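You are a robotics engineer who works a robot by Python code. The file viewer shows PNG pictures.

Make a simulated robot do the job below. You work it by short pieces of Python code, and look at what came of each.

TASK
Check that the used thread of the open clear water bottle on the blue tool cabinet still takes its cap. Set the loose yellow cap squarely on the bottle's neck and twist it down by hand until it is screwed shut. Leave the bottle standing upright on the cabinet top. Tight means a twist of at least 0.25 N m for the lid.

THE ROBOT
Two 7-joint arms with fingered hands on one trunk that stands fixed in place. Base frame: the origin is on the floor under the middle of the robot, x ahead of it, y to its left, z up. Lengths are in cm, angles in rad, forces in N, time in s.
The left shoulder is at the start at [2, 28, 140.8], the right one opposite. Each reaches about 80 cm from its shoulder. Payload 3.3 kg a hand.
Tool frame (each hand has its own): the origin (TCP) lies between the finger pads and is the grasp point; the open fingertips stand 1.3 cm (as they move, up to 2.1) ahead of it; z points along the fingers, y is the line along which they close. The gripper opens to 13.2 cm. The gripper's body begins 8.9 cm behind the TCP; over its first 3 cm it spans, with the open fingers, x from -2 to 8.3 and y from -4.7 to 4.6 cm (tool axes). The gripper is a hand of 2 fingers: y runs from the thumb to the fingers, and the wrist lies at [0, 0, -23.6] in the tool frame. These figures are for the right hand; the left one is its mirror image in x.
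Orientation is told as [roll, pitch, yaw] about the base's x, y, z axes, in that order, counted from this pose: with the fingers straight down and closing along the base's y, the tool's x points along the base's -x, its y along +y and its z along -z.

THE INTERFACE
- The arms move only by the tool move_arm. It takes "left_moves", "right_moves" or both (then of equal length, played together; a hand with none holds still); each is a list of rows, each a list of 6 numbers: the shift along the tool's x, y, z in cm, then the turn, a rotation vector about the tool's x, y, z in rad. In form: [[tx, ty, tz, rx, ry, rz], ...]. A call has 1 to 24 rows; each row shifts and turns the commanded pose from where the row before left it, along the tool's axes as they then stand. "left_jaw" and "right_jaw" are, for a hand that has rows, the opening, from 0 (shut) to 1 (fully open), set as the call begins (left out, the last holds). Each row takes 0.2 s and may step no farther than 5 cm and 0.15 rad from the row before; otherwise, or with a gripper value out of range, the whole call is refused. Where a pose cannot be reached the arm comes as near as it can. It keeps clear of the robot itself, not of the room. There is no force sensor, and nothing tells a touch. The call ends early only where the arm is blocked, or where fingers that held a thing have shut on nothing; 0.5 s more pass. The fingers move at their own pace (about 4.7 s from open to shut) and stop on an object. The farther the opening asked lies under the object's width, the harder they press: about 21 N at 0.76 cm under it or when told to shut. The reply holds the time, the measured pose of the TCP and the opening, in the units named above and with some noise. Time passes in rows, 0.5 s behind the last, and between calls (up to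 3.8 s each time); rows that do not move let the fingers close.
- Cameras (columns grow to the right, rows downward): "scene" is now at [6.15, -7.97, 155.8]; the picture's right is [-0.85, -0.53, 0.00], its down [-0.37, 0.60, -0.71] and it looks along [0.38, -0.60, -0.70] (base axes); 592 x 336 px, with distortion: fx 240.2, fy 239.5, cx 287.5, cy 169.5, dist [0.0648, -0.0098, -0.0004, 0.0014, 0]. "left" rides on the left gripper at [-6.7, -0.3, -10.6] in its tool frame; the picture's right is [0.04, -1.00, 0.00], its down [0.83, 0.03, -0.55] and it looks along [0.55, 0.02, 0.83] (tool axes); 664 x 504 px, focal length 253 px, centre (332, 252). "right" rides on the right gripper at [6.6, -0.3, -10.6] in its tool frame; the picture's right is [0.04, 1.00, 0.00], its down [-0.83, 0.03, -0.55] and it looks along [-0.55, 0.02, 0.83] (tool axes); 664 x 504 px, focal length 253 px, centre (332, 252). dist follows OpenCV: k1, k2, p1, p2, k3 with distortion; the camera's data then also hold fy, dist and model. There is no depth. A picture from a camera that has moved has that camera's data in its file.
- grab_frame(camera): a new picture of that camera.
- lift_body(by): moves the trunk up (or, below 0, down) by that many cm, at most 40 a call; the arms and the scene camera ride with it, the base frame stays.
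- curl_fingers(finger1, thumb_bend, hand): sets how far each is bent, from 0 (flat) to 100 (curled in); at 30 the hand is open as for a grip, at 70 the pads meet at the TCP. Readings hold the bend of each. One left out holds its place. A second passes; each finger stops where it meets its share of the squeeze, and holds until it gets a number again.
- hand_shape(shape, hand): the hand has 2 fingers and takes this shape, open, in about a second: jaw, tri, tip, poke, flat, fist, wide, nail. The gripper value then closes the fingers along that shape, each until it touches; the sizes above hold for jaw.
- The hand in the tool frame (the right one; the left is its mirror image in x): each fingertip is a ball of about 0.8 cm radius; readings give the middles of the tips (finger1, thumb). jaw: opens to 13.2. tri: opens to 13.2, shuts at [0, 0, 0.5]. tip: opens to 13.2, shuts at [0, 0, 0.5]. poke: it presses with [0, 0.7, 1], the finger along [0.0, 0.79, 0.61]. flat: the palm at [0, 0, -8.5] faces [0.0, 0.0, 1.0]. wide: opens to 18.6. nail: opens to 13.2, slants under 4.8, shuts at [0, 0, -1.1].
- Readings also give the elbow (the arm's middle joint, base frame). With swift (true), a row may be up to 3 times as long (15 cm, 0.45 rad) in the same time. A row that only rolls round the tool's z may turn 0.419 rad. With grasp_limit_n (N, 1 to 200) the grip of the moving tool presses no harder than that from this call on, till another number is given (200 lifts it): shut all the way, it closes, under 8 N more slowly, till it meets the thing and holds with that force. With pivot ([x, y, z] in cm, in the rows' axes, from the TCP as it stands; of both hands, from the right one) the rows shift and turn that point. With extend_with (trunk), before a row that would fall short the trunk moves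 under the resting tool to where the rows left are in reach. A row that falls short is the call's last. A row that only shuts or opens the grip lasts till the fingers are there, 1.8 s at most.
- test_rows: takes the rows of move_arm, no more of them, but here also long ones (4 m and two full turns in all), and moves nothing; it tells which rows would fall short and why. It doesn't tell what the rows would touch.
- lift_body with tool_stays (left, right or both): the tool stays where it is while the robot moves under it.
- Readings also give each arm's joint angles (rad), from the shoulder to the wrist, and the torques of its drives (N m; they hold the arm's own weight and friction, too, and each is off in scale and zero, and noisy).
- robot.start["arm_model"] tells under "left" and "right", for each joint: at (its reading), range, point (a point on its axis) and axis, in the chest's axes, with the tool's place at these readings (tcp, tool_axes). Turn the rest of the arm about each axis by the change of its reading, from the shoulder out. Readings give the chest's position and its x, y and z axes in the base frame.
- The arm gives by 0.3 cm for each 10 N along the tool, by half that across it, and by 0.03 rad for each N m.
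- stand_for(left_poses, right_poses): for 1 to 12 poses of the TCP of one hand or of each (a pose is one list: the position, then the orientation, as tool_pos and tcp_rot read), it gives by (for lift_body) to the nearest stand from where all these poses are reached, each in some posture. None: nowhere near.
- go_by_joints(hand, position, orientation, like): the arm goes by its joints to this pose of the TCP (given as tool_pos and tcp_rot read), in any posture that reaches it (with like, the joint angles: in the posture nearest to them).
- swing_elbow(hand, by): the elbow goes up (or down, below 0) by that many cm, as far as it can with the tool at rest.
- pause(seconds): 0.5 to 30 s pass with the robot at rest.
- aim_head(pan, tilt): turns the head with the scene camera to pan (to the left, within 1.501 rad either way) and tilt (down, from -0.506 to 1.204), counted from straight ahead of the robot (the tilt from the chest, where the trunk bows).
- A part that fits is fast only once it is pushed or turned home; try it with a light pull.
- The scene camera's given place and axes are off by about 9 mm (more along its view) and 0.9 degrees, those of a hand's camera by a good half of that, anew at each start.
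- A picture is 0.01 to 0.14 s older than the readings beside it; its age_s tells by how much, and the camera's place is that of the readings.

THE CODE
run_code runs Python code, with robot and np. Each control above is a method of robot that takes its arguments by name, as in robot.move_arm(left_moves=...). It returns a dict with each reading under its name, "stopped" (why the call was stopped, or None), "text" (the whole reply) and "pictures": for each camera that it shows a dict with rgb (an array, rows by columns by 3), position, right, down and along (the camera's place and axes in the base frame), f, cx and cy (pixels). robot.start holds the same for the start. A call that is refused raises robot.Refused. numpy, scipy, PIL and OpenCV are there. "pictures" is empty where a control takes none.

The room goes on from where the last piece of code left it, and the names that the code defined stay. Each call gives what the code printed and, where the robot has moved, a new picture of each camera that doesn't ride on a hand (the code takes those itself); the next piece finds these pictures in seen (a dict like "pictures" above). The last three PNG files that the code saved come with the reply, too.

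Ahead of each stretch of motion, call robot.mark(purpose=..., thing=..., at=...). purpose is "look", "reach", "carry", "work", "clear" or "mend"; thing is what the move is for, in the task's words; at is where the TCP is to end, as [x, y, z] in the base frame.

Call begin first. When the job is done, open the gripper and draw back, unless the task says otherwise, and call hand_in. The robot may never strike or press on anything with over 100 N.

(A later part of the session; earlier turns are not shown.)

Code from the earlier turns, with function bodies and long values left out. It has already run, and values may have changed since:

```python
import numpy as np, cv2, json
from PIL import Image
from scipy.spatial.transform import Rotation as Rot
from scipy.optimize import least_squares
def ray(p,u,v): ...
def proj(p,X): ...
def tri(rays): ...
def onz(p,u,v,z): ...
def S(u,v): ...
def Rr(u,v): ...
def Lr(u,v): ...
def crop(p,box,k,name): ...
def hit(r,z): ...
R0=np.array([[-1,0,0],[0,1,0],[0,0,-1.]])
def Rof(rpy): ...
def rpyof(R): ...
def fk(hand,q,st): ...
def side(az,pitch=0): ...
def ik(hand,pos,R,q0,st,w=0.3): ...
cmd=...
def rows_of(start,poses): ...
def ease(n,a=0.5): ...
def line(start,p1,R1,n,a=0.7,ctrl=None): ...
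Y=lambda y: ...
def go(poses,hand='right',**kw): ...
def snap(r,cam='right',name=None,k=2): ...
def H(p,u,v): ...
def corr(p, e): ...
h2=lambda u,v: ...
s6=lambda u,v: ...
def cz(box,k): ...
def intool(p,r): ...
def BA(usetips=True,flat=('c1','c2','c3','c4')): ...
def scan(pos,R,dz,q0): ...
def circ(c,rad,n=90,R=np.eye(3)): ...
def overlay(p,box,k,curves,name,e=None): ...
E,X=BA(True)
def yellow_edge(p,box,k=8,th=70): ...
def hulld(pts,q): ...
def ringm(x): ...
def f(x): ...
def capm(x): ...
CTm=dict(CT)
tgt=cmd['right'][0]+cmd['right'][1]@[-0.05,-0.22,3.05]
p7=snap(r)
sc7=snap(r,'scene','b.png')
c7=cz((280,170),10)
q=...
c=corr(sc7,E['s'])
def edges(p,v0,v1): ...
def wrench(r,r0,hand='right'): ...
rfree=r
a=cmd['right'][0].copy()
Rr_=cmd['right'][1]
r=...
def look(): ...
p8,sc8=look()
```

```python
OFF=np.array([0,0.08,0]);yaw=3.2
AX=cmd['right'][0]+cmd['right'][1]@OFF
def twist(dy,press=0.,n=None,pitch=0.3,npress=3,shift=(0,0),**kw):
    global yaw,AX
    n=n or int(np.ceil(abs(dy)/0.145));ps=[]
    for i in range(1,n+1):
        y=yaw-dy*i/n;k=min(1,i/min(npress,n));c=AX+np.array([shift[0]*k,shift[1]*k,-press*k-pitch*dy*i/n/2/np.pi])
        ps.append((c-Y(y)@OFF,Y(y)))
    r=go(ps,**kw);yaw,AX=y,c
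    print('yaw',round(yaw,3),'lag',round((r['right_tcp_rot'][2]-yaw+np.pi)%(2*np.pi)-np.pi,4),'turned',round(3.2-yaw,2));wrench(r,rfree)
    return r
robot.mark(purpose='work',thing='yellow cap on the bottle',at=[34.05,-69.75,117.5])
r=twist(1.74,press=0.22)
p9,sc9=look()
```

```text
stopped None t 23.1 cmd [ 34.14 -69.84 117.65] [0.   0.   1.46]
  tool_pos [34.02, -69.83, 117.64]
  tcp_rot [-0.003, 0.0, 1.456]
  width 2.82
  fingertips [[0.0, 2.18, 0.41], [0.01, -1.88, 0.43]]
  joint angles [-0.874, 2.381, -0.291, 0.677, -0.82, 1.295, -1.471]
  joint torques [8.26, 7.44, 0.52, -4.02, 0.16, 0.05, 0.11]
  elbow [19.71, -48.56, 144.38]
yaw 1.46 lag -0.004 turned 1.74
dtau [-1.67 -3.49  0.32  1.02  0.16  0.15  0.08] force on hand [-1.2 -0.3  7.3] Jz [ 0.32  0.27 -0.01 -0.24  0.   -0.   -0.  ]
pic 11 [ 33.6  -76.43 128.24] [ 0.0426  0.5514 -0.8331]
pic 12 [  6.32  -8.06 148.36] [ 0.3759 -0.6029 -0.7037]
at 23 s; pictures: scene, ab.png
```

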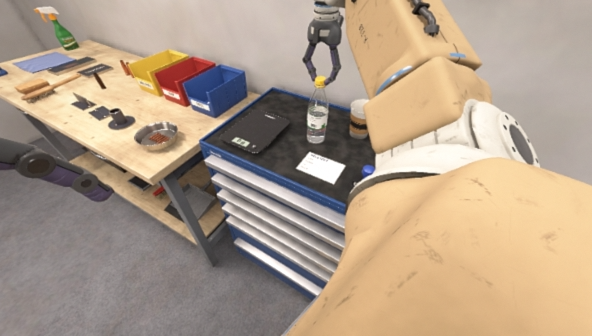

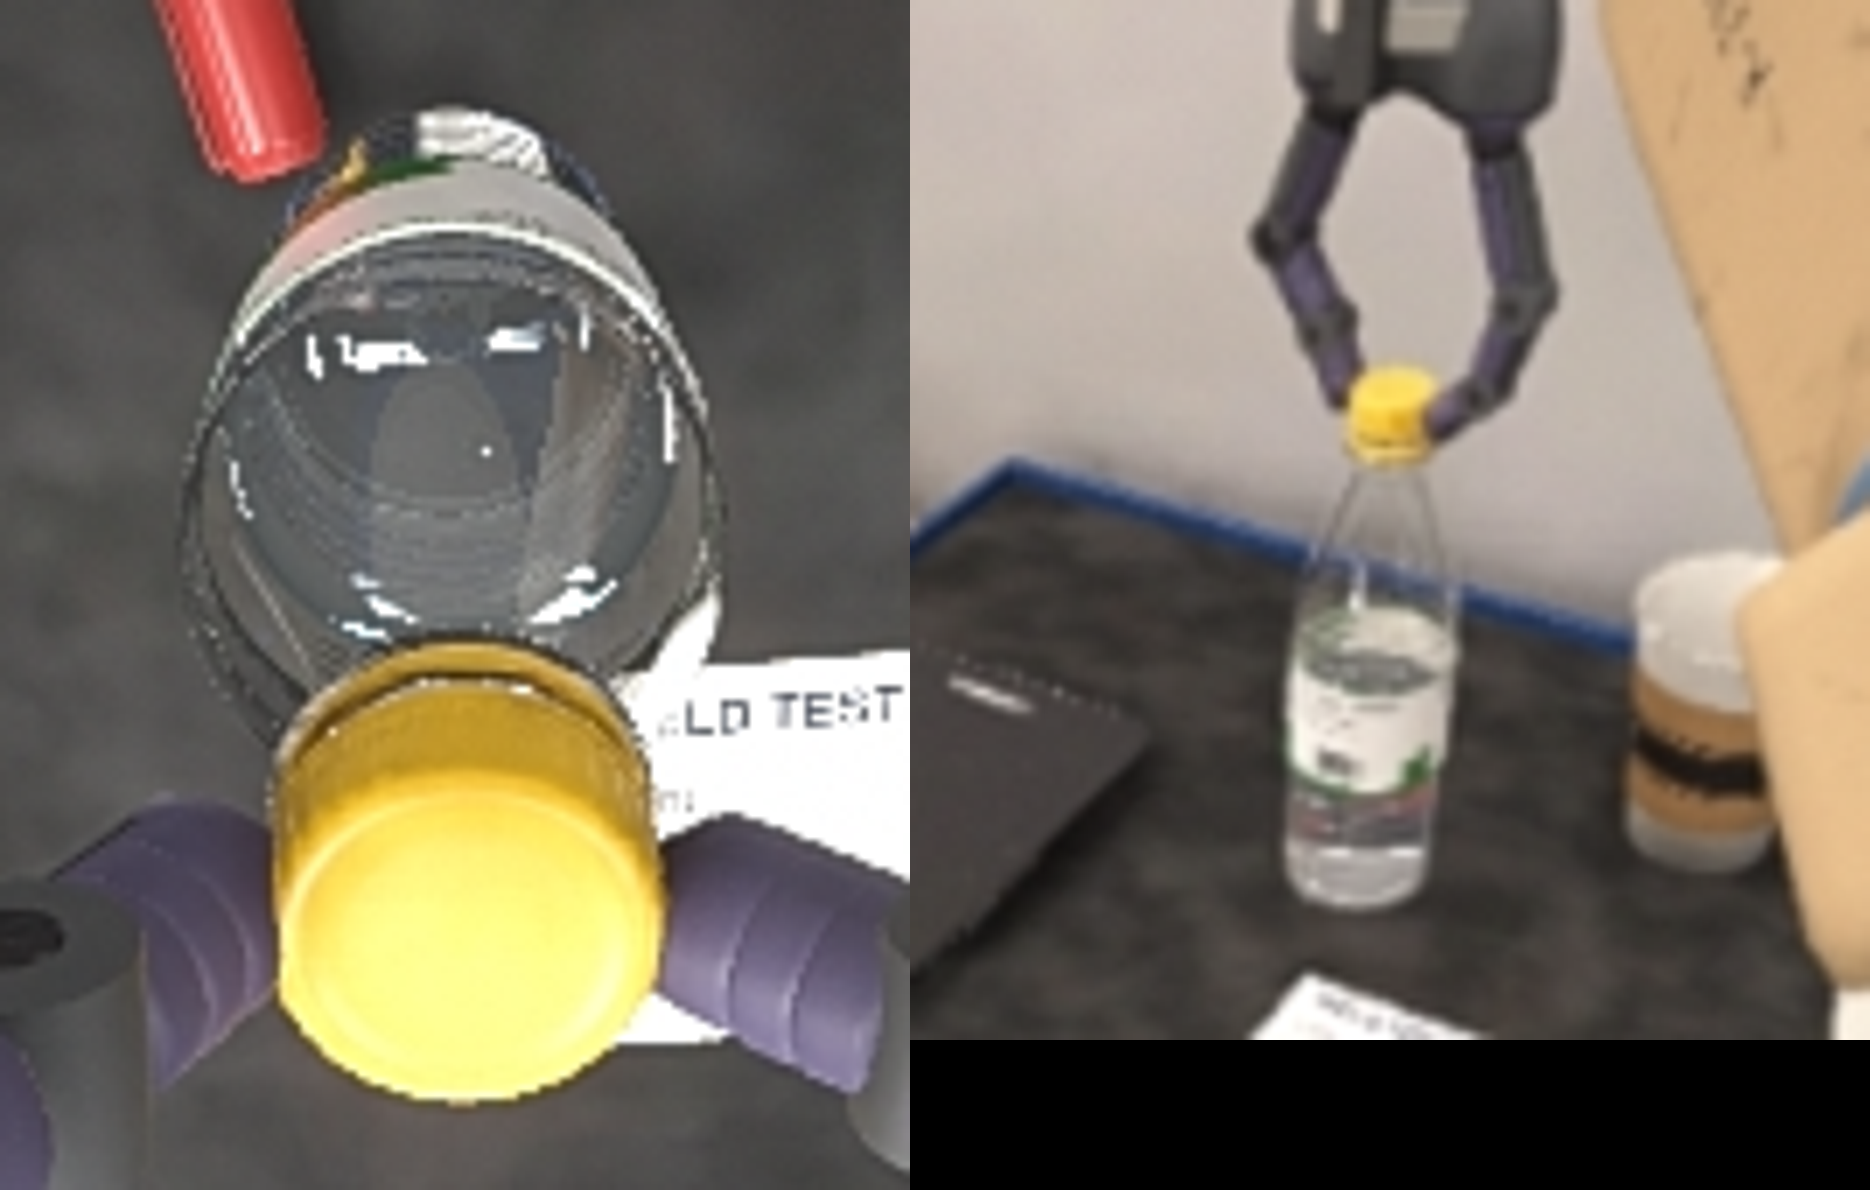

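```python
from scipy.ndimage import map_coordinates
def avg_scene(n=4):
    ps=[robot.grab_frame(camera='scene')['pictures']['scene'] for i in range(n)];p=dict(ps[0]);p['rgb']=np.mean([q['rgb'] for q in ps],0).round().astype(np.uint8);return p
def shift(pa,pb,box):
    A=cv2.cvtColor(pa['rgb'],cv2.COLOR_RGB2GRAY).astype(float);B=cv2.cvtColor(pb['rgb'],cv2.COLOR_RGB2GRAY).astype(float)
    v,u=np.mgrid[box[1]:box[3],box[0]:box[2]];a=A[v,u].ravel()
    o=least_squares(lambda x:map_coordinates(B,[v.ravel()+x[1],u.ravel()+x[0]],order=3)*x[2]+x[3]-a,[0.01,0.01,1,0],diff_step=1e-2);return o.x[:2].round(2)
def report(sc):
    print('bg',shift(sc7,sc,(225,85,295,150)),'neck',shift(sc7,sc,(308,90,330,97)),'shoulder',shift(sc7,sc,(304,104,332,114)),'base',shift(sc7,sc,(303,138,329,146)))
def unwrap(sc):
    c=corr(sc,E['s']);a0=np.arctan2(c['position'][1]+69.75,c['position'][0]-34.15)
    z,a=np.meshgrid(np.linspace(108.5,100.5,120),np.radians(np.linspace(-80,80,641)),indexing='ij')
    u=proj(c,np.stack([34.15+3.1*np.cos(a0+a).ravel(),-69.75+3.1*np.sin(a0+a).ravel(),z.ravel()],1)).reshape(120,641,2).astype(np.float32)
    im=cv2.remap(sc['rgb'],u[...,0],u[...,1],cv2.INTER_CUBIC);im[:6,::40]=255;return im
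for x in [sc8,sc9]: report(x)
SC=[sc7,sc8,sc9]
Image.fromarray(np.vstack([unwrap(x) for x in SC])).save('u.png')
edges(sc9,76,90)
print([l for l in r['text'].split('\n') if 'allow' in l])
```

```text
bg [-0.01  0.02] neck [-0.36 -0.12] shoulder [-0.28 -0.04] base [-0.1  -0.07]
bg [0.08 0.01] neck [0.09 0.31] shoulder [0.09 0.23] base [-0.    0.17]
[[-11 -12  -2  18  46  70  84  89  92  92  86  74  58  39  24  16  11   6]
 [-10  -8  12  45  82 108 120 124 125 124 120 110  89  58  32  15   8   5]
 [ -5   1  28  73 112 132 138 140 140 140 136 128 104  68  33  10   4   3]
 [  0   9  44  92 128 140 143 143 143 142 141 128  98  58  22   3   0   2]
 [  6  18  54 104 136 143 144 144 144 146 140 118  77  34   6  -6  -4   1]
 [ 10  22  58 106 142 154 155 156 156 152 140 105  56  14  -6 -10  -5   1]
 [ 12  24  57 104 140 156 160 161 160 156 137  96  44   7  -8  -8  -2   2]
 [ 14  25  55  98 130 144 151 154 152 144 126  90  44  11  -2  -2   2   6]
 [ 13  24  51  89 114 124 128 131 128 122 109  84  50  22   8   6   8  10]
 [ 13  22  45  78 102 107 108 108 106 102  96  80  57  32  16  12  12  12]
 [ 11  18  36  62  84  92  95  98  96  94  88  75  54  32  18  13  12  12]
 [ 11  14  22  38  54  66  73  78  78  74  67  56  39  24  16  13  13  12]
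 [ 10  10  12  20  28  36  42  46  45  42  38  31  23  18  14  13  12  12]
 [ 10   9  10  12  15  17  20  22  22  21  18  16  15  14  13  13  12  12]]
["right joints allow a turn about the tool's z of: [4.712, -3.142]"]
at 23 s; pictures: u.png
```

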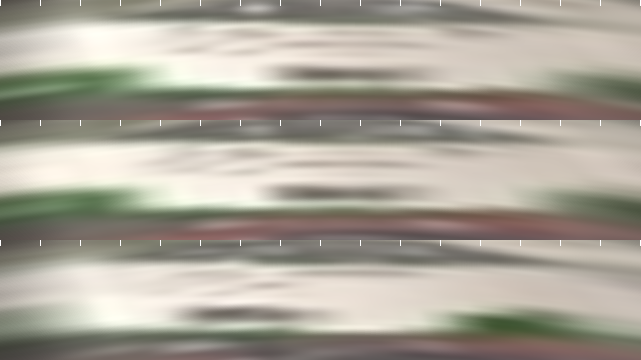

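```python
def after():
    p,sc=look();SC.append(sc);report(sc)
    Image.fromarray(np.vstack([unwrap(x) for x in SC[-5:]])).save('u.png')
    print([l for l in r['text'].split('\n') if 'allow' in l])
r=twist(2.0,press=0.17);after()
```

```text
stopped None t 26.4 cmd [ 34.02 -69.9  117.38] [ 0.    0.   -0.54]
  tool_pos [34.11, -69.78, 117.41]
  tcp_rot [0.002, 0.004, -0.542]
  width 2.82
  fingertips [[0.0, 2.18, 0.41], [0.01, -1.88, 0.43]]
  joint angles [-0.932, 2.377, -0.258, 0.604, -0.901, 1.328, 0.447]
  joint torques [7.71, 7.3, 0.47, -3.49, 0.2, 0.04, 0.11]
  elbow [20.17, -48.57, 143.58]
yaw -0.54 lag -0.002 turned 3.74
dtau [-2.22 -3.63  0.27  1.55  0.2   0.14  0.08] force on hand [-1.4 -0.1  9.2] Jz [ 0.32  0.25 -0.02 -0.24  0.    0.    0.  ]
pic 13 [ 28.21 -66.47 128.03] [ 0.4838 -0.2627 -0.8348]
pic 14 [  6.27  -8.01 148.41] [ 0.3761 -0.6031 -0.7034]
bg [0.09 0.17] neck [-0.88  0.52] shoulder [-0.78  0.66] base [-0.45  0.72]
["right joints allow a turn about the tool's z of: [2.793, -5.061]"]
at 26 s; pictures: scene, ab.png, u.png
```

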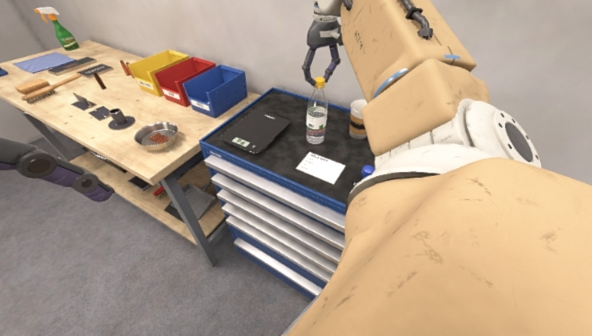

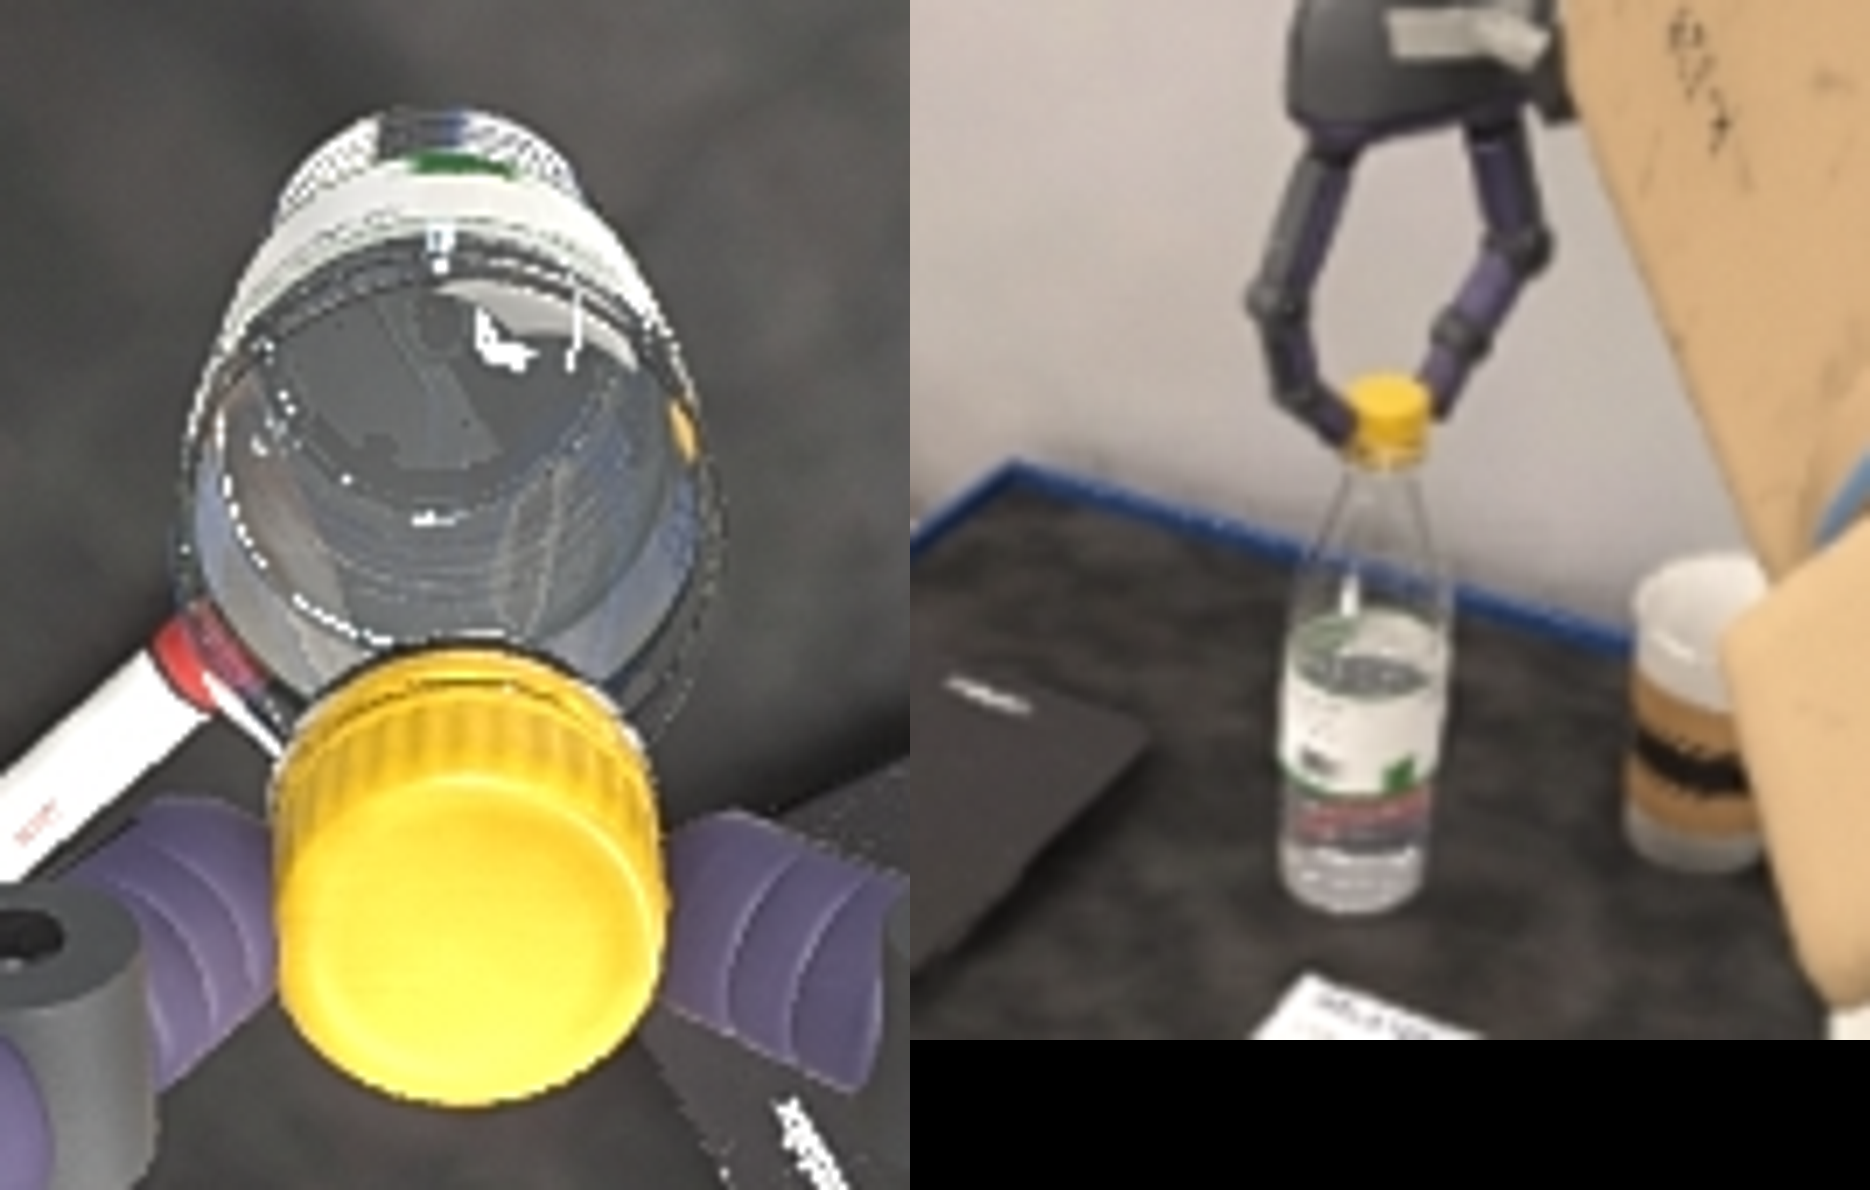

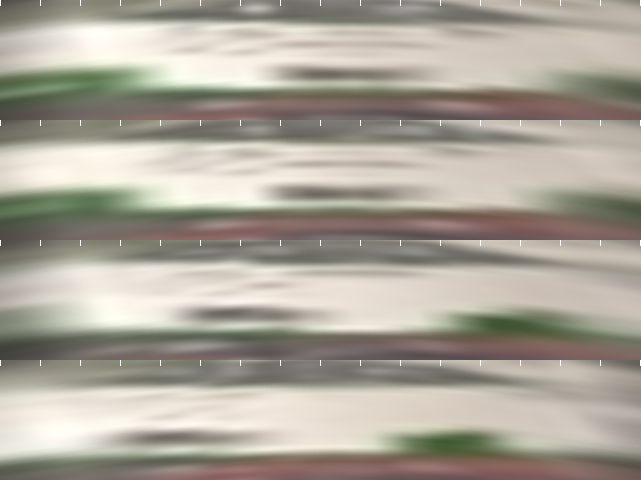

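```python
OFF=np.array([0.02,0.2,0]);AX=cmd['right'][0]+cmd['right'][1]@OFF
r=twist(1.59,press=0.27,shift=(-0.06,-0.04));after()
```

```text
stopped None t 29.0 cmd [ 33.86 -69.67 117.04] [ 0.    0.   -2.13]
  tool_pos [34.05, -69.62, 117.39]
  tcp_rot [0.008, 0.002, -2.128]
  width 2.86
  fingertips [[0.0, 2.18, 0.41], [0.02, -1.9, 0.26]]
  joint angles [-0.906, 2.368, -0.223, 0.634, -0.953, 1.274, 1.997]
  joint torques [6.73, 5.14, 1.14, -1.7, 0.01, -0.02, 0.13]
  elbow [19.84, -48.7, 143.87]
yaw -2.13 lag 0.002 turned 5.33
dtau [-3.2  -5.79  0.94  3.34  0.01  0.08  0.1 ] force on hand [-0.9 -0.1 15.3] Jz [ 0.32  0.25 -0.01 -0.24  0.   -0.    0.  ]
pic 15 [ 37.17 -63.69 127.84] [-0.2649 -0.4811 -0.8356]
pic 16 [  6.23  -7.94 148.37] [ 0.3763 -0.6035 -0.703 ]
bg [0.13 0.06] neck [-0.75  0.33] shoulder [-0.84  0.39] base [-0.65  0.32]
["right joints allow a turn about the tool's z of: [1.222, -6.283]"]
at 29 s; pictures: scene, ab.png, u.png
```

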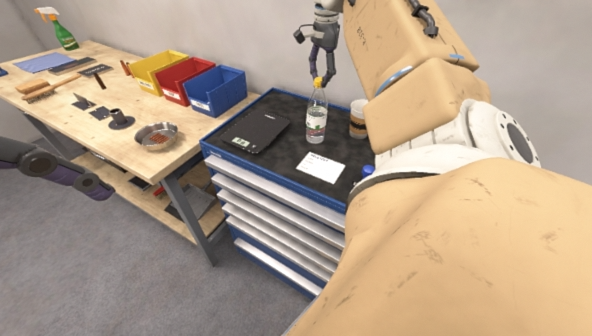

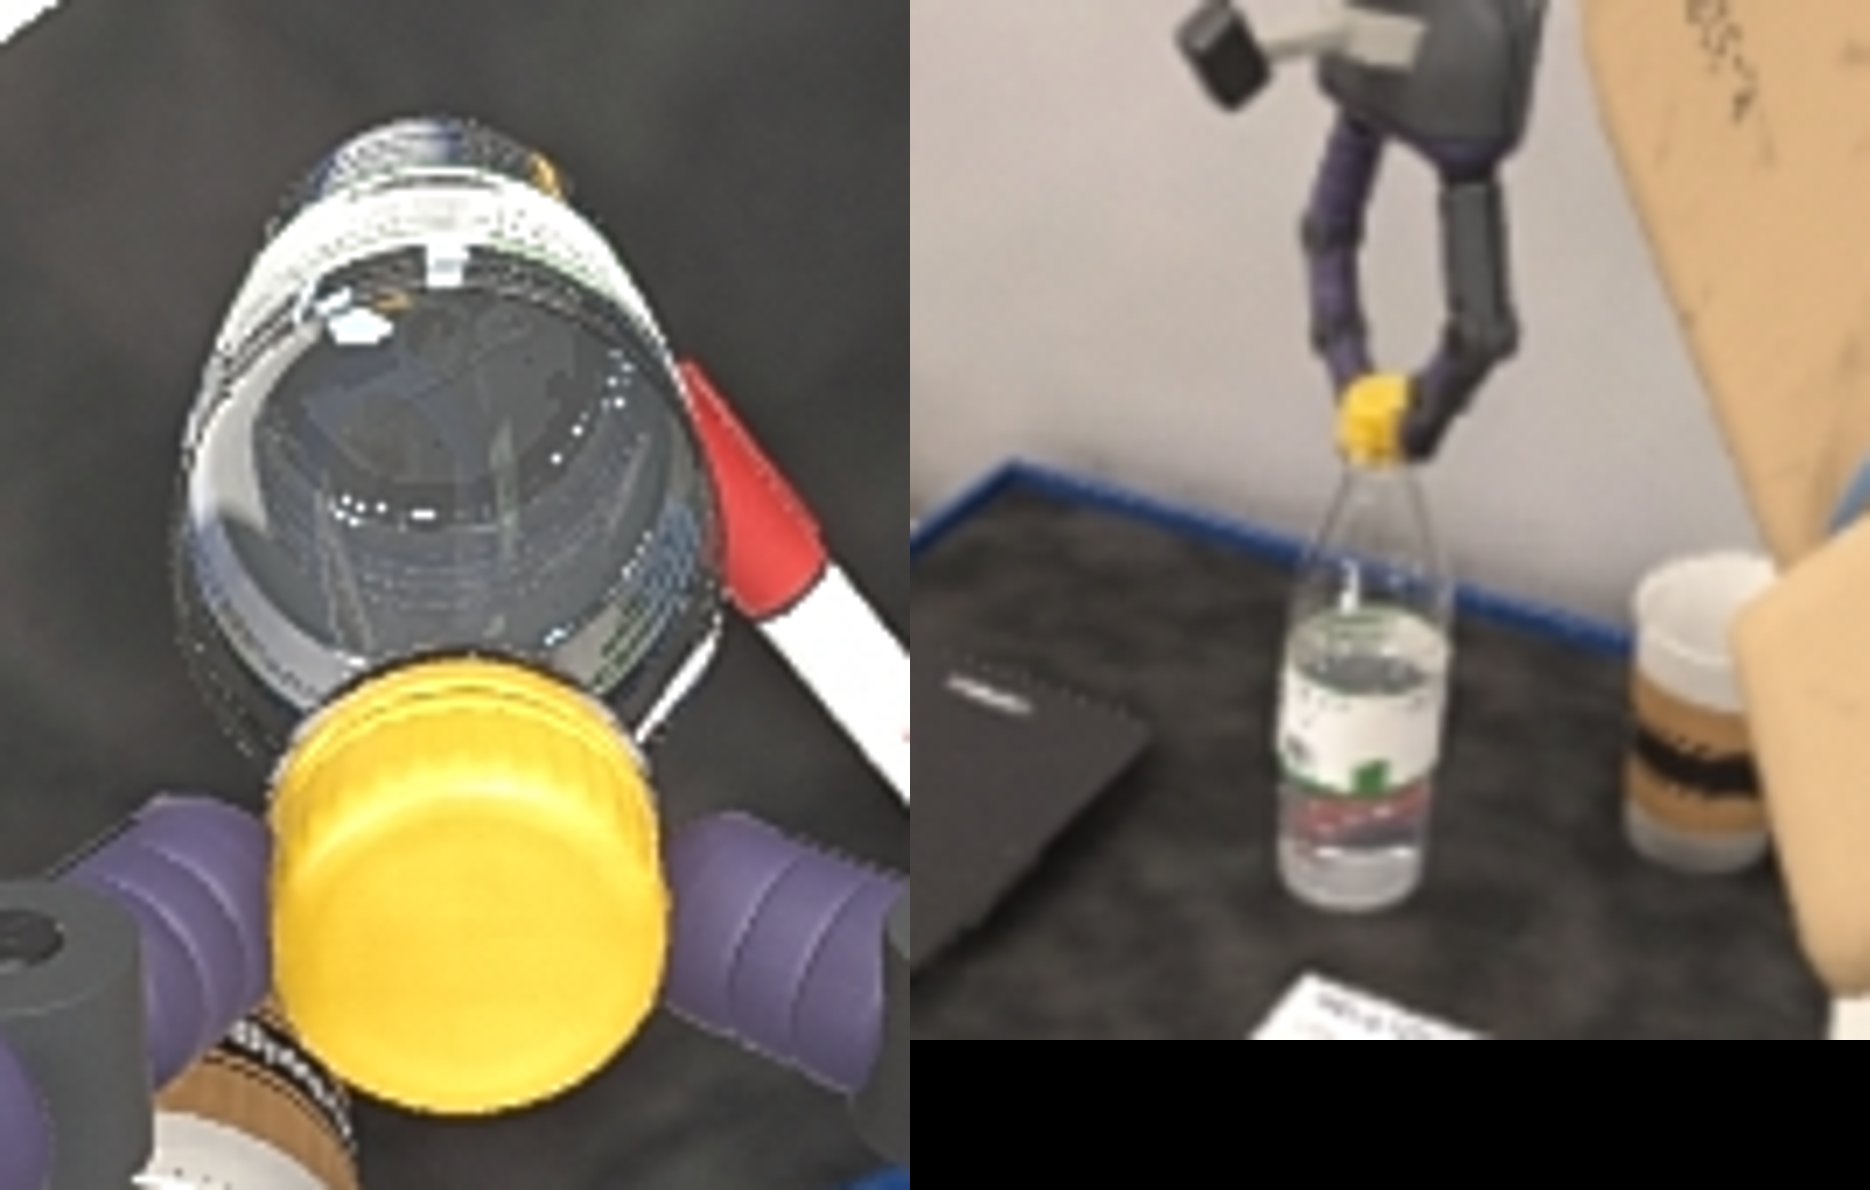

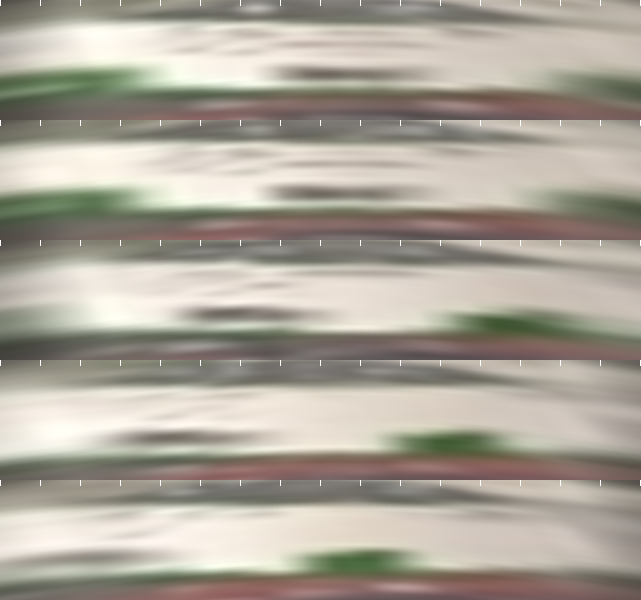

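```python
r=twist(0.08,press=0.36,n=2)
r=twist(0.75,press=0.0,n=7,pitch=0.2);after()
```

```text
stopped None t 29.7 cmd [ 33.87 -69.65 116.67] [ 0.    0.   -2.21]
  tool_pos [33.8, -69.48, 117.21]
  tcp_rot [0.007, 0.005, -2.2]
  width 2.9
  fingertips [[0.0, 2.18, 0.41], [0.04, -1.8, 0.32]]
  joint angles [-0.897, 2.367, -0.229, 0.653, -0.93, 1.267, 2.093]
  joint torques [4.73, 4.24, 0.94, -0.15, -0.02, 0.35, 0.16]
  elbow [19.73, -48.87, 143.93]
yaw -2.21 lag 0.01 turned 5.41
dtau [-5.2  -6.69  0.74  4.89 -0.02  0.45  0.13] force on hand [-0.7 -1.6 20.5] Jz [ 0.32  0.26 -0.01 -0.24  0.   -0.    0.  ]
stopped None t 31.8 cmd [ 33.99 -69.56 116.65] [ 0.    0.   -2.96]
  tool_pos [34.15, -69.47, 117.32]
  tcp_rot [0.006, 0.004, -2.956]
  width 2.93
  fingertips [[0.0, 2.18, 0.41], [0.04, -1.8, 0.32]]
  joint angles [-1.007, 2.374, -0.19, 0.506, -1.058, 1.34, 2.716]
  joint torques [4.59, 2.68, 0.83, -0.13, 0.04, 0.13, 0.19]
  elbow [20.99, -48.48, 142.05]
yaw -2.96 lag 0.004 turned 6.16
dtau [-5.34 -8.25  0.63  4.91  0.04  0.23  0.16] force on hand [-0.6 -0.2 22.7] Jz [ 0.32  0.22 -0.03 -0.23  0.   -0.    0.  ]
pic 17 [ 40.43 -67.76 127.82] [-0.5335 -0.1269 -0.8363]
pic 18 [  6.21  -7.79 148.33] [ 0.3764 -0.6042 -0.7023]
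bg [ 0.34 -0.01] neck [-0.82  0.34] shoulder [-0.88  0.33] base [-0.71  0.2 ]
["right joints allow a turn about the tool's z of: [0.349, -6.283]"]
at 32 s; pictures: scene, ab.png, u.png
```

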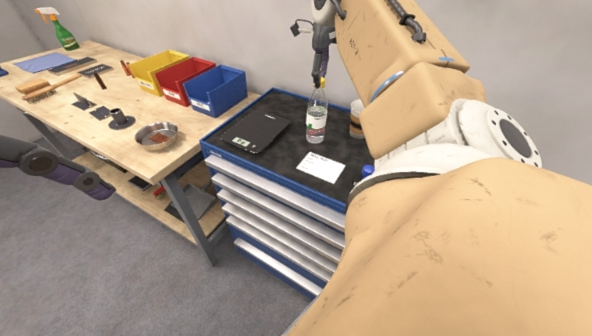

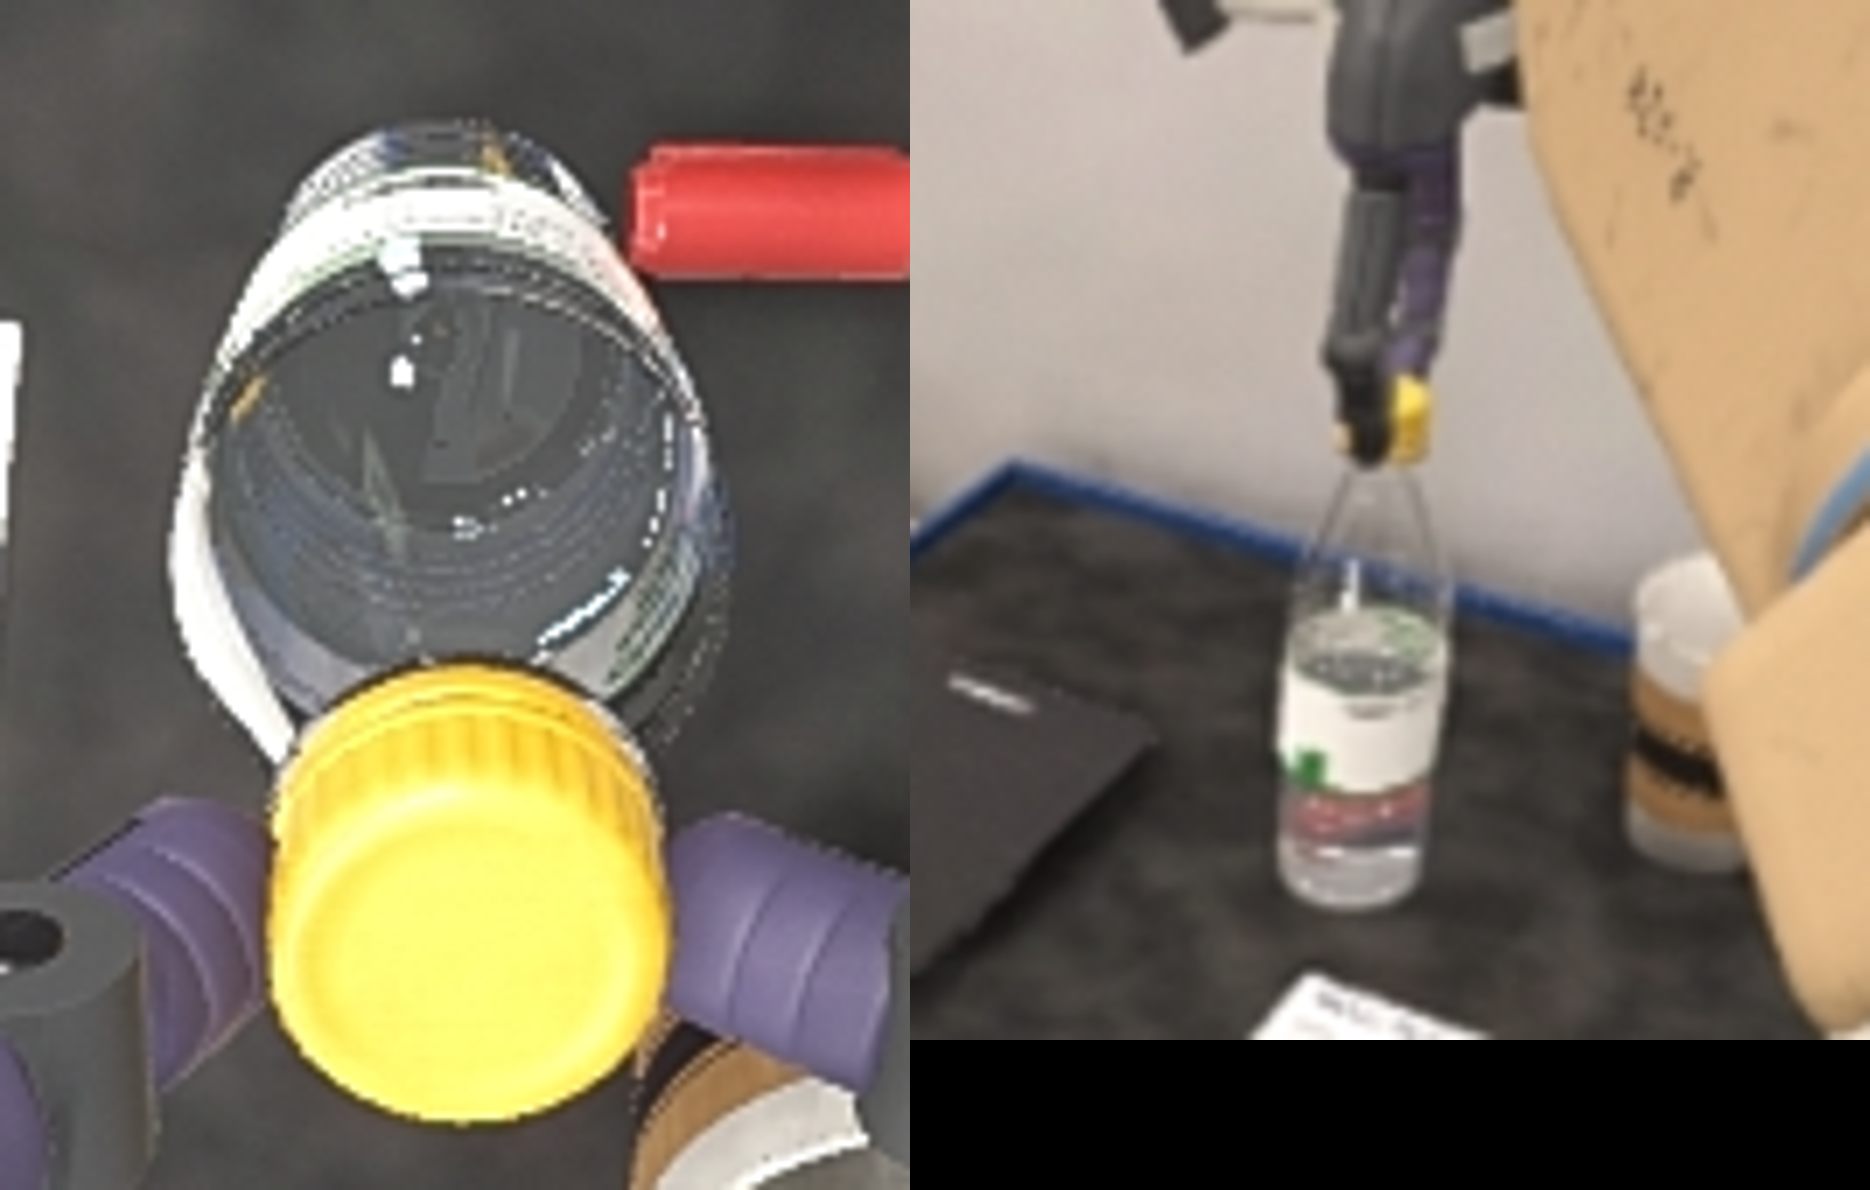

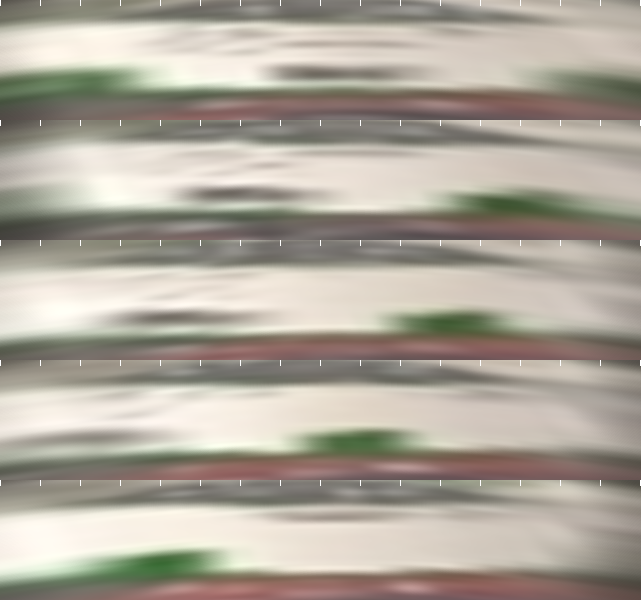

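```python
print(r['text'])
print('machine corner',tri([Rr(1085,347),Lr(323,162)]))
print(robot.test_rows(left_moves=[[0,0,0,0,0,0]])['text'])
cmd['left']=[np.array(r['left_tool_pos']),Rof(r['left_tcp_rot'])]
def Lside(az,pitch): return Rot.from_euler('z',az).as_matrix()@Rot.from_euler('y',-(np.pi/2-pitch)).as_matrix()@R0
print(Lside(-1,0).round(2))
for pos in [(40,-25),(42,-18),(36,-20)]:
  for zc in [122,128]:
    t=robot.test_rows(right_moves=rows_of(cmd['right'],line(cmd['right'],[*pos,zc],Y(-0.1),8,0)))['text'].split('\n')[0];print('R',pos,zc,t[:200])
    for az in [-0.7,-1.1]:
      for pitch in [0,0.45]:
        t=robot.test_rows(left_moves=rows_of(cmd['left'],line(cmd['left'],[*pos,zc-13],Lside(az,pitch),8,0)))['text'].split('\n')[0];print('   L',az,pitch,t[:220])
```

```text
t: 31.8
left_tool_pos: [28.25, -3.07, 132.57]
left_tcp_rot: [0.001, 0.001, 0.0]
left_width: 13.19
left_shape: jaw
left_bend: [30.0, 30.0]
left_fingertips: [[0.05, 7.38, 0.52], [-0.04, -7.46, 0.53]]
left_joint angles: [2.845, -0.283, -2.149, 1.372, -0.483, 1.349, -1.026]
left_joint torques: [7.03, 7.53, 0.36, -4.1, -0.04, 0.0, 0.0]
left_elbow: [11.6, 17.66, 158.96]
right_tool_pos: [34.15, -69.47, 117.32]
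right_tcp_rot: [0.006, 0.004, -2.956]
right_width: 2.93
right_shape: jaw
right_bend: [62.0, 63.0]
right_fingertips: [[0.0, 2.18, 0.41], [0.04, -1.8, 0.32]]
right_joint angles: [-1.007, 2.374, -0.19, 0.506, -1.058, 1.34, 2.716]
right_joint torques: [4.59, 2.68, 0.83, -0.13, 0.04, 0.13, 0.19]
right_elbow: [20.99, -48.48, 142.05]
right joints allow a turn about the tool's z of: [0.349, -6.283]
trunk travel left (down, up): [-61.5, 14.6]
chest position: [0.35, -0.03, 133.28]
chest axes: [[1.0, 0.0, -0.0057], [0.0, 1.0, 0.0006], [0.0057, -0.0006, 1.0]]
head pan, tilt: [-1.012, 0.777]
machine corner (array([38.03, 49.27, 55.67]), [0.43, 0.43])
every row is in reach
left fingertips at the last pose, as now bent (base frame): [[28.1, 4.5, 132.1], [28.1, -10.4, 132.1]]
[[-0.    0.84  0.54]
 [ 0.    0.54 -0.84]
 [-1.    0.   -0.  ]]
R (40, -25) 122 right hand would fall short: row 8 (row 8: joint 2, 5 at its end (1 is at the shoulder); short by 5.7 cm and 0.367 rad; another posture of the arm reaches the last pose; with extend_with the robot loo
   L -0.7 0 left hand would fall short: row 3, 4, 5, 6, 7, 8 (row 3: the arm would meet the robot's body; short by 2.0 cm and 0.105 rad; no clear posture reaches the last pose from here; it does with the tool turned by [0.0, 0.0, -0
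   L -0.7 0.45 left hand would fall short: row 2, 3, 4, 5, 6, 7, 8 (row 2: the arm would meet the robot's body; short by 0.4 cm and 0.017 rad; no clear posture reaches the last pose from here; it does with the tool turned by [-0.175, 0
   L -1.1 0 left hand would fall short: row 4, 5, 6, 7, 8 (row 4: the arm would meet the robot's body; short by 0.8 cm and 0.035 rad; another posture of the arm reaches the last pose; with extend_with the robot looks for a place fro
   L -1.1 0.45 left hand would fall short: row 4, 5, 6, 7, 8 (row 4: the arm would meet the robot's body; short by 2.8 cm and 0.122 rad; another posture of the arm reaches the last pose; with extend_with the robot looks for a place fro
R (40, -25) 128 right hand would fall short: row 7, 8 (row 7: joint 2, 5 at its end (1 is at the shoulder); short by 4.9 cm and 0.297 rad; another posture of the arm reaches the last pose; with extend_with the robot 
   L -0.7 0 left hand would fall short: row 3, 4, 5, 6, 7, 8 (row 3: the arm would meet the robot's body; short by 1.8 cm and 0.105 rad; no clear posture reaches the last pose from here; it does with the tool turned by [0.0, 0.0, -0
   L -0.7 0.45 left hand would fall short: row 3, 4, 5, 6, 7, 8 (row 3: the arm would meet the robot's body; short by 3.7 cm and 0.157 rad; no clear posture reaches the last pose from here; it does with the tool turned by [-0.175, 0.14
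   L -1.1 0 left hand would fall short: row 5, 8 (row 5: the arm would meet the robot's body; short by 2.3 cm and 0.14 rad; another posture of the arm reaches the last pose; with extend_with the robot looks for a place from which th
   L -1.1 0.45 left hand would fall short: row 5, 6, 7, 8 (row 5: the arm would meet the robot's body; short by 3.3 cm and 0.157 rad; another posture of the arm reaches the last pose; with extend_with the robot looks for a place from w
R (42, -18) 122 right hand would fall short: row 7, 8 (row 7: joint 2, 5 at its end (1 is at the shoulder); short by 6.6 cm and 0.367 rad; another posture of the arm reaches the last pose; with extend_with the robot 
   L -0.7 0 left hand would fall short: row 4, 5, 6, 7, 8 (row 4: the arm would meet the robot's body; short by 2.2 cm and 0.122 rad; another posture of the arm reaches the last pose; with extend_with the robot looks for a place fro
   L -0.7 0.45 left hand would fall short: row 4, 5, 6, 7, 8 (row 4: the arm would meet the robot's body; short by 2.9 cm and 0.122 rad; another posture of the arm reaches the last pose; with extend_with the robot looks for a place fro
   L -1.1 0 left hand would fall short: row 8 (row 8: joint 3, 7 at its end (1 is at the shoulder); short by 2.6 cm and 0.175 rad; another posture of the arm reaches the last pose; with extend_with the robot looks for a place from w
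   L -1.1 0.45 every row is in reach
R (42, -18) 128 right hand would fall short: row 6, 7, 8 (row 6: joint 2, 5 at its end (1 is at the shoulder); short by 4.6 cm and 0.244 rad; another posture of the arm reaches the last pose; with extend_with the rob
   L -0.7 0 left hand would fall short: row 5, 6, 7, 8 (row 5: the arm would meet the robot's body; short by 3.6 cm and 0.227 rad; another posture of the arm reaches the last pose; with extend_with the robot looks for a place from w
   L -0.7 0.45 left hand would fall short: row 5, 6, 7, 8 (row 5: the arm would meet the robot's body; short by 3.4 cm and 0.175 rad; another posture of the arm reaches the last pose; with extend_with the robot looks for a place from w
   L -1.1 0 left hand would fall short: row 8 (row 8: joint 3, 7 at its end (1 is at the shoulder); short by 0.8 cm and 0.07 rad; another posture of the arm reaches the last pose; with extend_with the robot looks for a place from wh
   L -1.1 0.45 every row is in reach
R (36, -20) 122 right hand would fall short: row 8 (row 8: joint 2, 5 at its end (1 is at the shoulder); short by 6.3 cm and 0.367 rad; another posture of the arm reaches the last pose; with extend_with the robot loo
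   L -0.7 0 left hand would fall short: row 3, 4, 5, 6, 7, 8 (row 3: the arm would meet the robot's body; short by 1.8 cm and 0.105 rad; the last pose is in reach with the trunk moved by -20.0 cm; with extend_with the robot looks fo
   L -0.7 0.45 left hand would fall short: row 4, 5, 6, 7, 8 (row 4: the arm would meet the robot's body; short by 3.6 cm and 0.157 rad; another posture of the arm reaches the last pose; with extend_with the robot looks for a place fro
   L -1.1 0 left hand would fall short: row 5, 8 (row 5: the arm would meet the robot's body; short by 2.6 cm and 0.157 rad; another posture of the arm reaches the last pose; with extend_with the robot looks for a place from which t
   L -1.1 0.45 left hand would fall short: row 5 (row 5: the arm would meet the robot's body; short by 1.5 cm and 0.07 rad; another posture of the arm reaches the last pose; with extend_with the robot looks for a place from which the r
R (36, -20) 128 right hand would fall short: row 7, 8 (row 7: joint 2, 5 at its end (1 is at the shoulder); short by 3.9 cm and 0.227 rad; another posture of the arm reaches the last pose; with extend_with the robot 
   L -0.7 0 left hand would fall short: row 3, 4, 5, 6, 7, 8 (row 3: the arm would meet the robot's body; short by 1.5 cm and 0.105 rad; the last pose is in reach with the trunk moved by -15.0 cm; with extend_with the robot looks fo
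   L -0.7 0.45 left hand would fall short: row 4, 5, 6, 7, 8 (row 4: the arm would meet the robot's body; short by 1.2 cm and 0.07 rad; another posture of the arm reaches the last pose; with extend_with the robot looks for a place from
   L -1.1 0 left hand would fall short: row 8 (row 8: the arm would meet the robot's body; short by 2.0 cm and 0.157 rad; another posture of the arm reaches the last pose; with extend_with the robot looks for a place from which the 
   L -1.1 0.45 left hand would fall short: row 6 (row 6: the arm would meet the robot's body; short by 1.0 cm and 0.052 rad; another posture of the arm reaches the last pose; with extend_with the robot looks for a place from which the
at 32 s; pictures: scene
```

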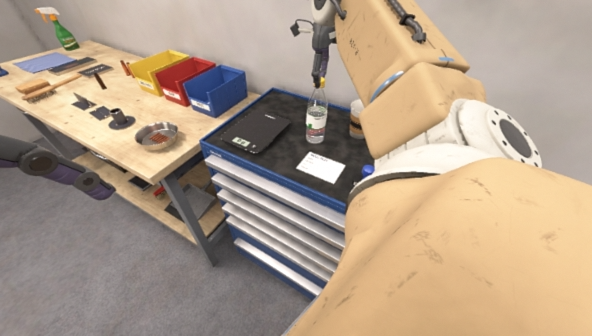

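```python
import time
t0=time.time()
def ok(hand,ps):
    t=robot.test_rows(**{hand+'_moves':rows_of(cmd[hand],ps)})['text'].split('\n')[0];return t.startswith('every'),t
for zc in [108,114,120,126]:
    print('z',zc,' y=-36..-12')
    for x in [26,30,34,38,42,46]:
        print(x,''.join('#' if ok('right',line(cmd['right'],[x,y,zc],Y(-0.1),10,0,ctrl=[min(x,34),-42,124]))[0] else '.' for y in [-36,-32,-28,-24,-20,-16,-12]))
    print(time.time()-t0)
    if time.time()-t0>100: break
```

```text
z 108  y=-36..-12
26 ####...
30 ####...
34 ####...
38 ###....
42 ##.....
46 #......
15.704408168792725
z 114  y=-36..-12
26 ####...
30 ####...
34 ####...
38 ###....
42 ##.....
46 .......
31.685516595840454
z 120  y=-36..-12
26 ####...
30 ####...
34 ####...
38 ###....
42 #......
46 .......
45.93347907066345
z 126  y=-36..-12
26 ####...
30 ####...
34 ###....
38 #......
42 .......
46 .......
62.69627094268799
at 32 s; pictures: scene
```

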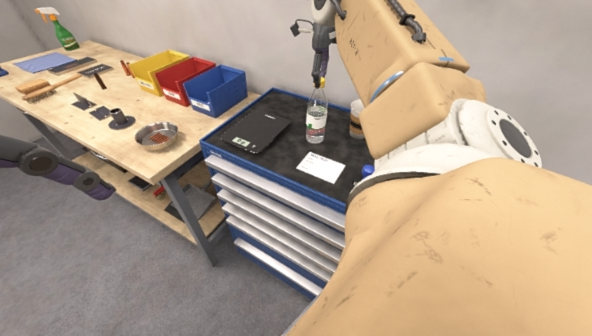

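```python
t0=time.time()
import re
def short(t):
    if t.startswith('every'): return 'OK'
    return t.replace('left hand would fall short: ','').replace('(1 is at the shoulder)','').split('; with extend')[0][:190]
for pos in [(34,-24,109),(30,-24,115),(38,-28,109),(34,-28,115)]:
    print(pos)
    for az in [-1.1,-1.3,-1.5]:
      for pitch in [0.1,0.35,0.6]:
        print('   L',az,pitch,short(ok('left',line(cmd['left'],pos,Lside(az,pitch),10,0,ctrl=[42,-12,122]))[1]))
print(time.time()-t0)
```

```text
(34, -24, 109)
   L -1.1 0.1 row 10 (row 10: the arm would meet the robot's body; short by 2.5 cm and 0.122 rad; another posture of the arm reaches the last pose
   L -1.1 0.35 row 6 (row 6: the arm would meet the robot's body; short by 2.4 cm and 0.122 rad; another posture of the arm reaches the last pose
   L -1.1 0.6 row 5, 6, 7, 8, 9, 10 (row 5: the arm would meet the robot's body; short by 3.4 cm and 0.14 rad; the last pose is in reach with the trunk moved by -5.0 cm
   L -1.3 0.1 row 10 (row 10: joint 3, 7 at its end ; short by 0.9 cm and 0.052 rad; another posture of the arm reaches the last pose
   L -1.3 0.35 OK
   L -1.3 0.6 OK
   L -1.5 0.1 OK
   L -1.5 0.35 OK
   L -1.5 0.6 OK
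(30, -24, 115)
   L -1.1 0.1 row 6, 10 (row 6: the arm would meet the robot's body; short by 0.3 cm and 0.017 rad; another posture of the arm reaches the last pose
   L -1.1 0.35 row 6 (row 6: the arm would meet the robot's body; short by 0.3 cm and 0.017 rad; another posture of the arm reaches the last pose
   L -1.1 0.6 row 5, 6, 7, 8, 9, 10 (row 5: the arm would meet the robot's body; short by 1.3 cm and 0.07 rad; the last pose is in reach with the trunk moved by -20.0 cm
   L -1.3 0.1 row 10 (row 10: the arm would meet the robot's body; short by 1.1 cm and 0.052 rad; another posture of the arm reaches the last pose
   L -1.3 0.35 OK
   L -1.3 0.6 row 7 (row 7: the arm would meet the robot's body; short by 1.3 cm and 0.087 rad; the last pose is in reach with the trunk moved by -5.0 cm
   L -1.5 0.1 OK
   L -1.5 0.35 OK
   L -1.5 0.6 OK
(38, -28, 109)
   L -1.1 0.1 row 6, 10 (row 6: the arm would meet the robot's body; short by 3.7 cm and 0.175 rad; the last pose is in reach with the trunk moved by -10.0 cm
   L -1.1 0.35 row 5, 10 (row 5: the arm would meet the robot's body; short by 1.6 cm and 0.07 rad; the last pose is in reach with the trunk moved by -15.0 cm
   L -1.1 0.6 row 4, 5, 6, 7, 8, 9, 10 (row 4: the arm would meet the robot's body; short by 3.1 cm and 0.122 rad; no clear posture reaches the last pose from here; it does with the tool turned by [-0.209
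   L -1.3 0.1 row 10 (row 10: the arm would meet the robot's body; short by 1.7 cm and 0.07 rad; another posture of the arm reaches the last pose
   L -1.3 0.35 row 10 (row 10: the arm would meet the robot's body; short by 0.9 cm and 0.035 rad; another posture of the arm reaches the last pose
   L -1.3 0.6 row 5, 6, 7, 8, 9, 10 (row 5: the arm would meet the robot's body; short by 3.1 cm and 0.14 rad; no clear posture reaches the last pose from here; it does with the tool turned by [-0.244, -0
   L -1.5 0.1 row 10 (row 10: the arm would meet the robot's body; short by 0.9 cm and 0.052 rad; another posture of the arm reaches the last pose
   L -1.5 0.35 row 10 (row 10: the arm would meet the robot's body; short by 1.7 cm and 0.07 rad; another posture of the arm reaches the last pose
   L -1.5 0.6 row 6, 10 (row 6: the arm would meet the robot's body; short by 2.7 cm and 0.14 rad; no clear posture reaches the last pose from here; it does with the tool turned by [-0.175, -0.122, 0.157]
(34, -28, 115)
   L -1.1 0.1 row 6, 10 (row 6: the arm would meet the robot's body; short by 1.9 cm and 0.105 rad; the last pose is in reach with the trunk moved by -10.0 cm
   L -1.1 0.35 row 6, 10 (row 6: the arm would meet the robot's body; short by 2.8 cm and 0.157 rad; the last pose is in reach with the trunk moved by -10.0 cm
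   L -1.1 0.6 row 4, 5, 6, 7, 8, 9, 10 (row 4: the arm would meet the robot's body; short by 1.6 cm and 0.07 rad; no clear posture reaches the last pose from here; it does with the tool turned by [-0.209,
   L -1.3 0.1 row 10 (row 10: the arm would meet the robot's body; short by 1.6 cm and 0.087 rad; another posture of the arm reaches the last pose
   L -1.3 0.35 OK
   L -1.3 0.6 row 5, 6, 7, 8, 9, 10 (row 5: the arm would meet the robot's body; short by 0.8 cm and 0.035 rad; no clear posture reaches the last pose from here; it does with the tool turned by [-0.244, -
   L -1.5 0.1 OK
   L -1.5 0.35 OK
   L -1.5 0.6 row 10 (row 10: the arm would meet the robot's body; short by 2.8 cm and 0.122 rad; no clear posture reaches the last pose from here; it does with the tool turned by [-0.175, -0.122, 0.157] 
17.251672506332397
at 32 s; pictures: scene
```

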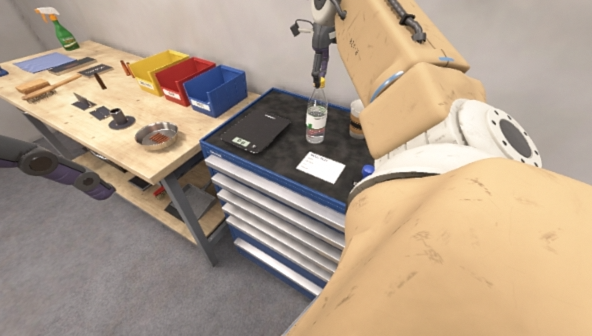

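```python
RL=Lside(-1.5,0.2)
up=line(cmd['right'],[34.0,-69.6,119.0],Y(-2.96),6,0.9)
pr=line(up[-1],[32,-25,122],Y(-0.2),16,0,ctrl=[33,-60,125]);pl=line(cmd['left'],[32,-25,109.5],RL,16,0,ctrl=[38,-10,115])
pr2=[(pr[-1][0],Y(y)) for y in [-.6,-1.0,-1.4]]
print(robot.test_rows(right_moves=rows_of(cmd['right'],[up[-1]]+pr+pr2),left_moves=rows_of(cmd['left'],[tuple(cmd['left'])]+pl+[pl[-1]]*3))['text'])
robot.mark(purpose='carry',thing='water bottle',at=[32,-25,122])
r=go(up);wrench(r,rfree);after()
```

```text
every row is in reach
left fingertips at the last pose, as now bent (base frame): [[39.3, -24.8, 109.4], [24.4, -25.9, 109.4]]
right fingertips at the last pose, as now bent (base frame): [[34.2, -24.7, 121.4], [30.3, -25.4, 121.5]]
stopped None t 33.5 cmd [ 34.  -69.6 119. ] [ 0.    0.   -2.96]
  tool_pos [34.07, -69.67, 118.94]
  tcp_rot [-0.003, 0.001, -2.958]
  width 2.86
  fingertips [[0.0, 2.18, 0.41], [-0.05, -1.93, 0.42]]
  joint angles [-0.983, 2.4, -0.283, 0.497, -1.014, 1.422, 2.744]
  joint torques [11.74, 8.84, 0.09, -5.18, 0.0, -0.08, 0.02]
  elbow [20.96, -48.14, 142.47]
dtau [ 1.81 -2.09 -0.11 -0.14  0.    0.02 -0.01] force on hand [ 0.9 -0.1 -1.2] Jz [ 0.32  0.23 -0.04 -0.24  0.   -0.    0.  ]
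pic 19 [ 40.59 -68.09 129.47] [-0.5389 -0.1223 -0.8335]
pic 20 [  6.4   -8.19 148.29] [ 0.3755 -0.6023 -0.7045]
bg [-0.01 -0.15] neck [1.33 0.72] shoulder [-0.43 -3.64] base [-0.33 -2.86]
["right joints allow a turn about the tool's z of: [0.349, -6.283]"]
at 33 s; pictures: scene, ab.png, u.png
```

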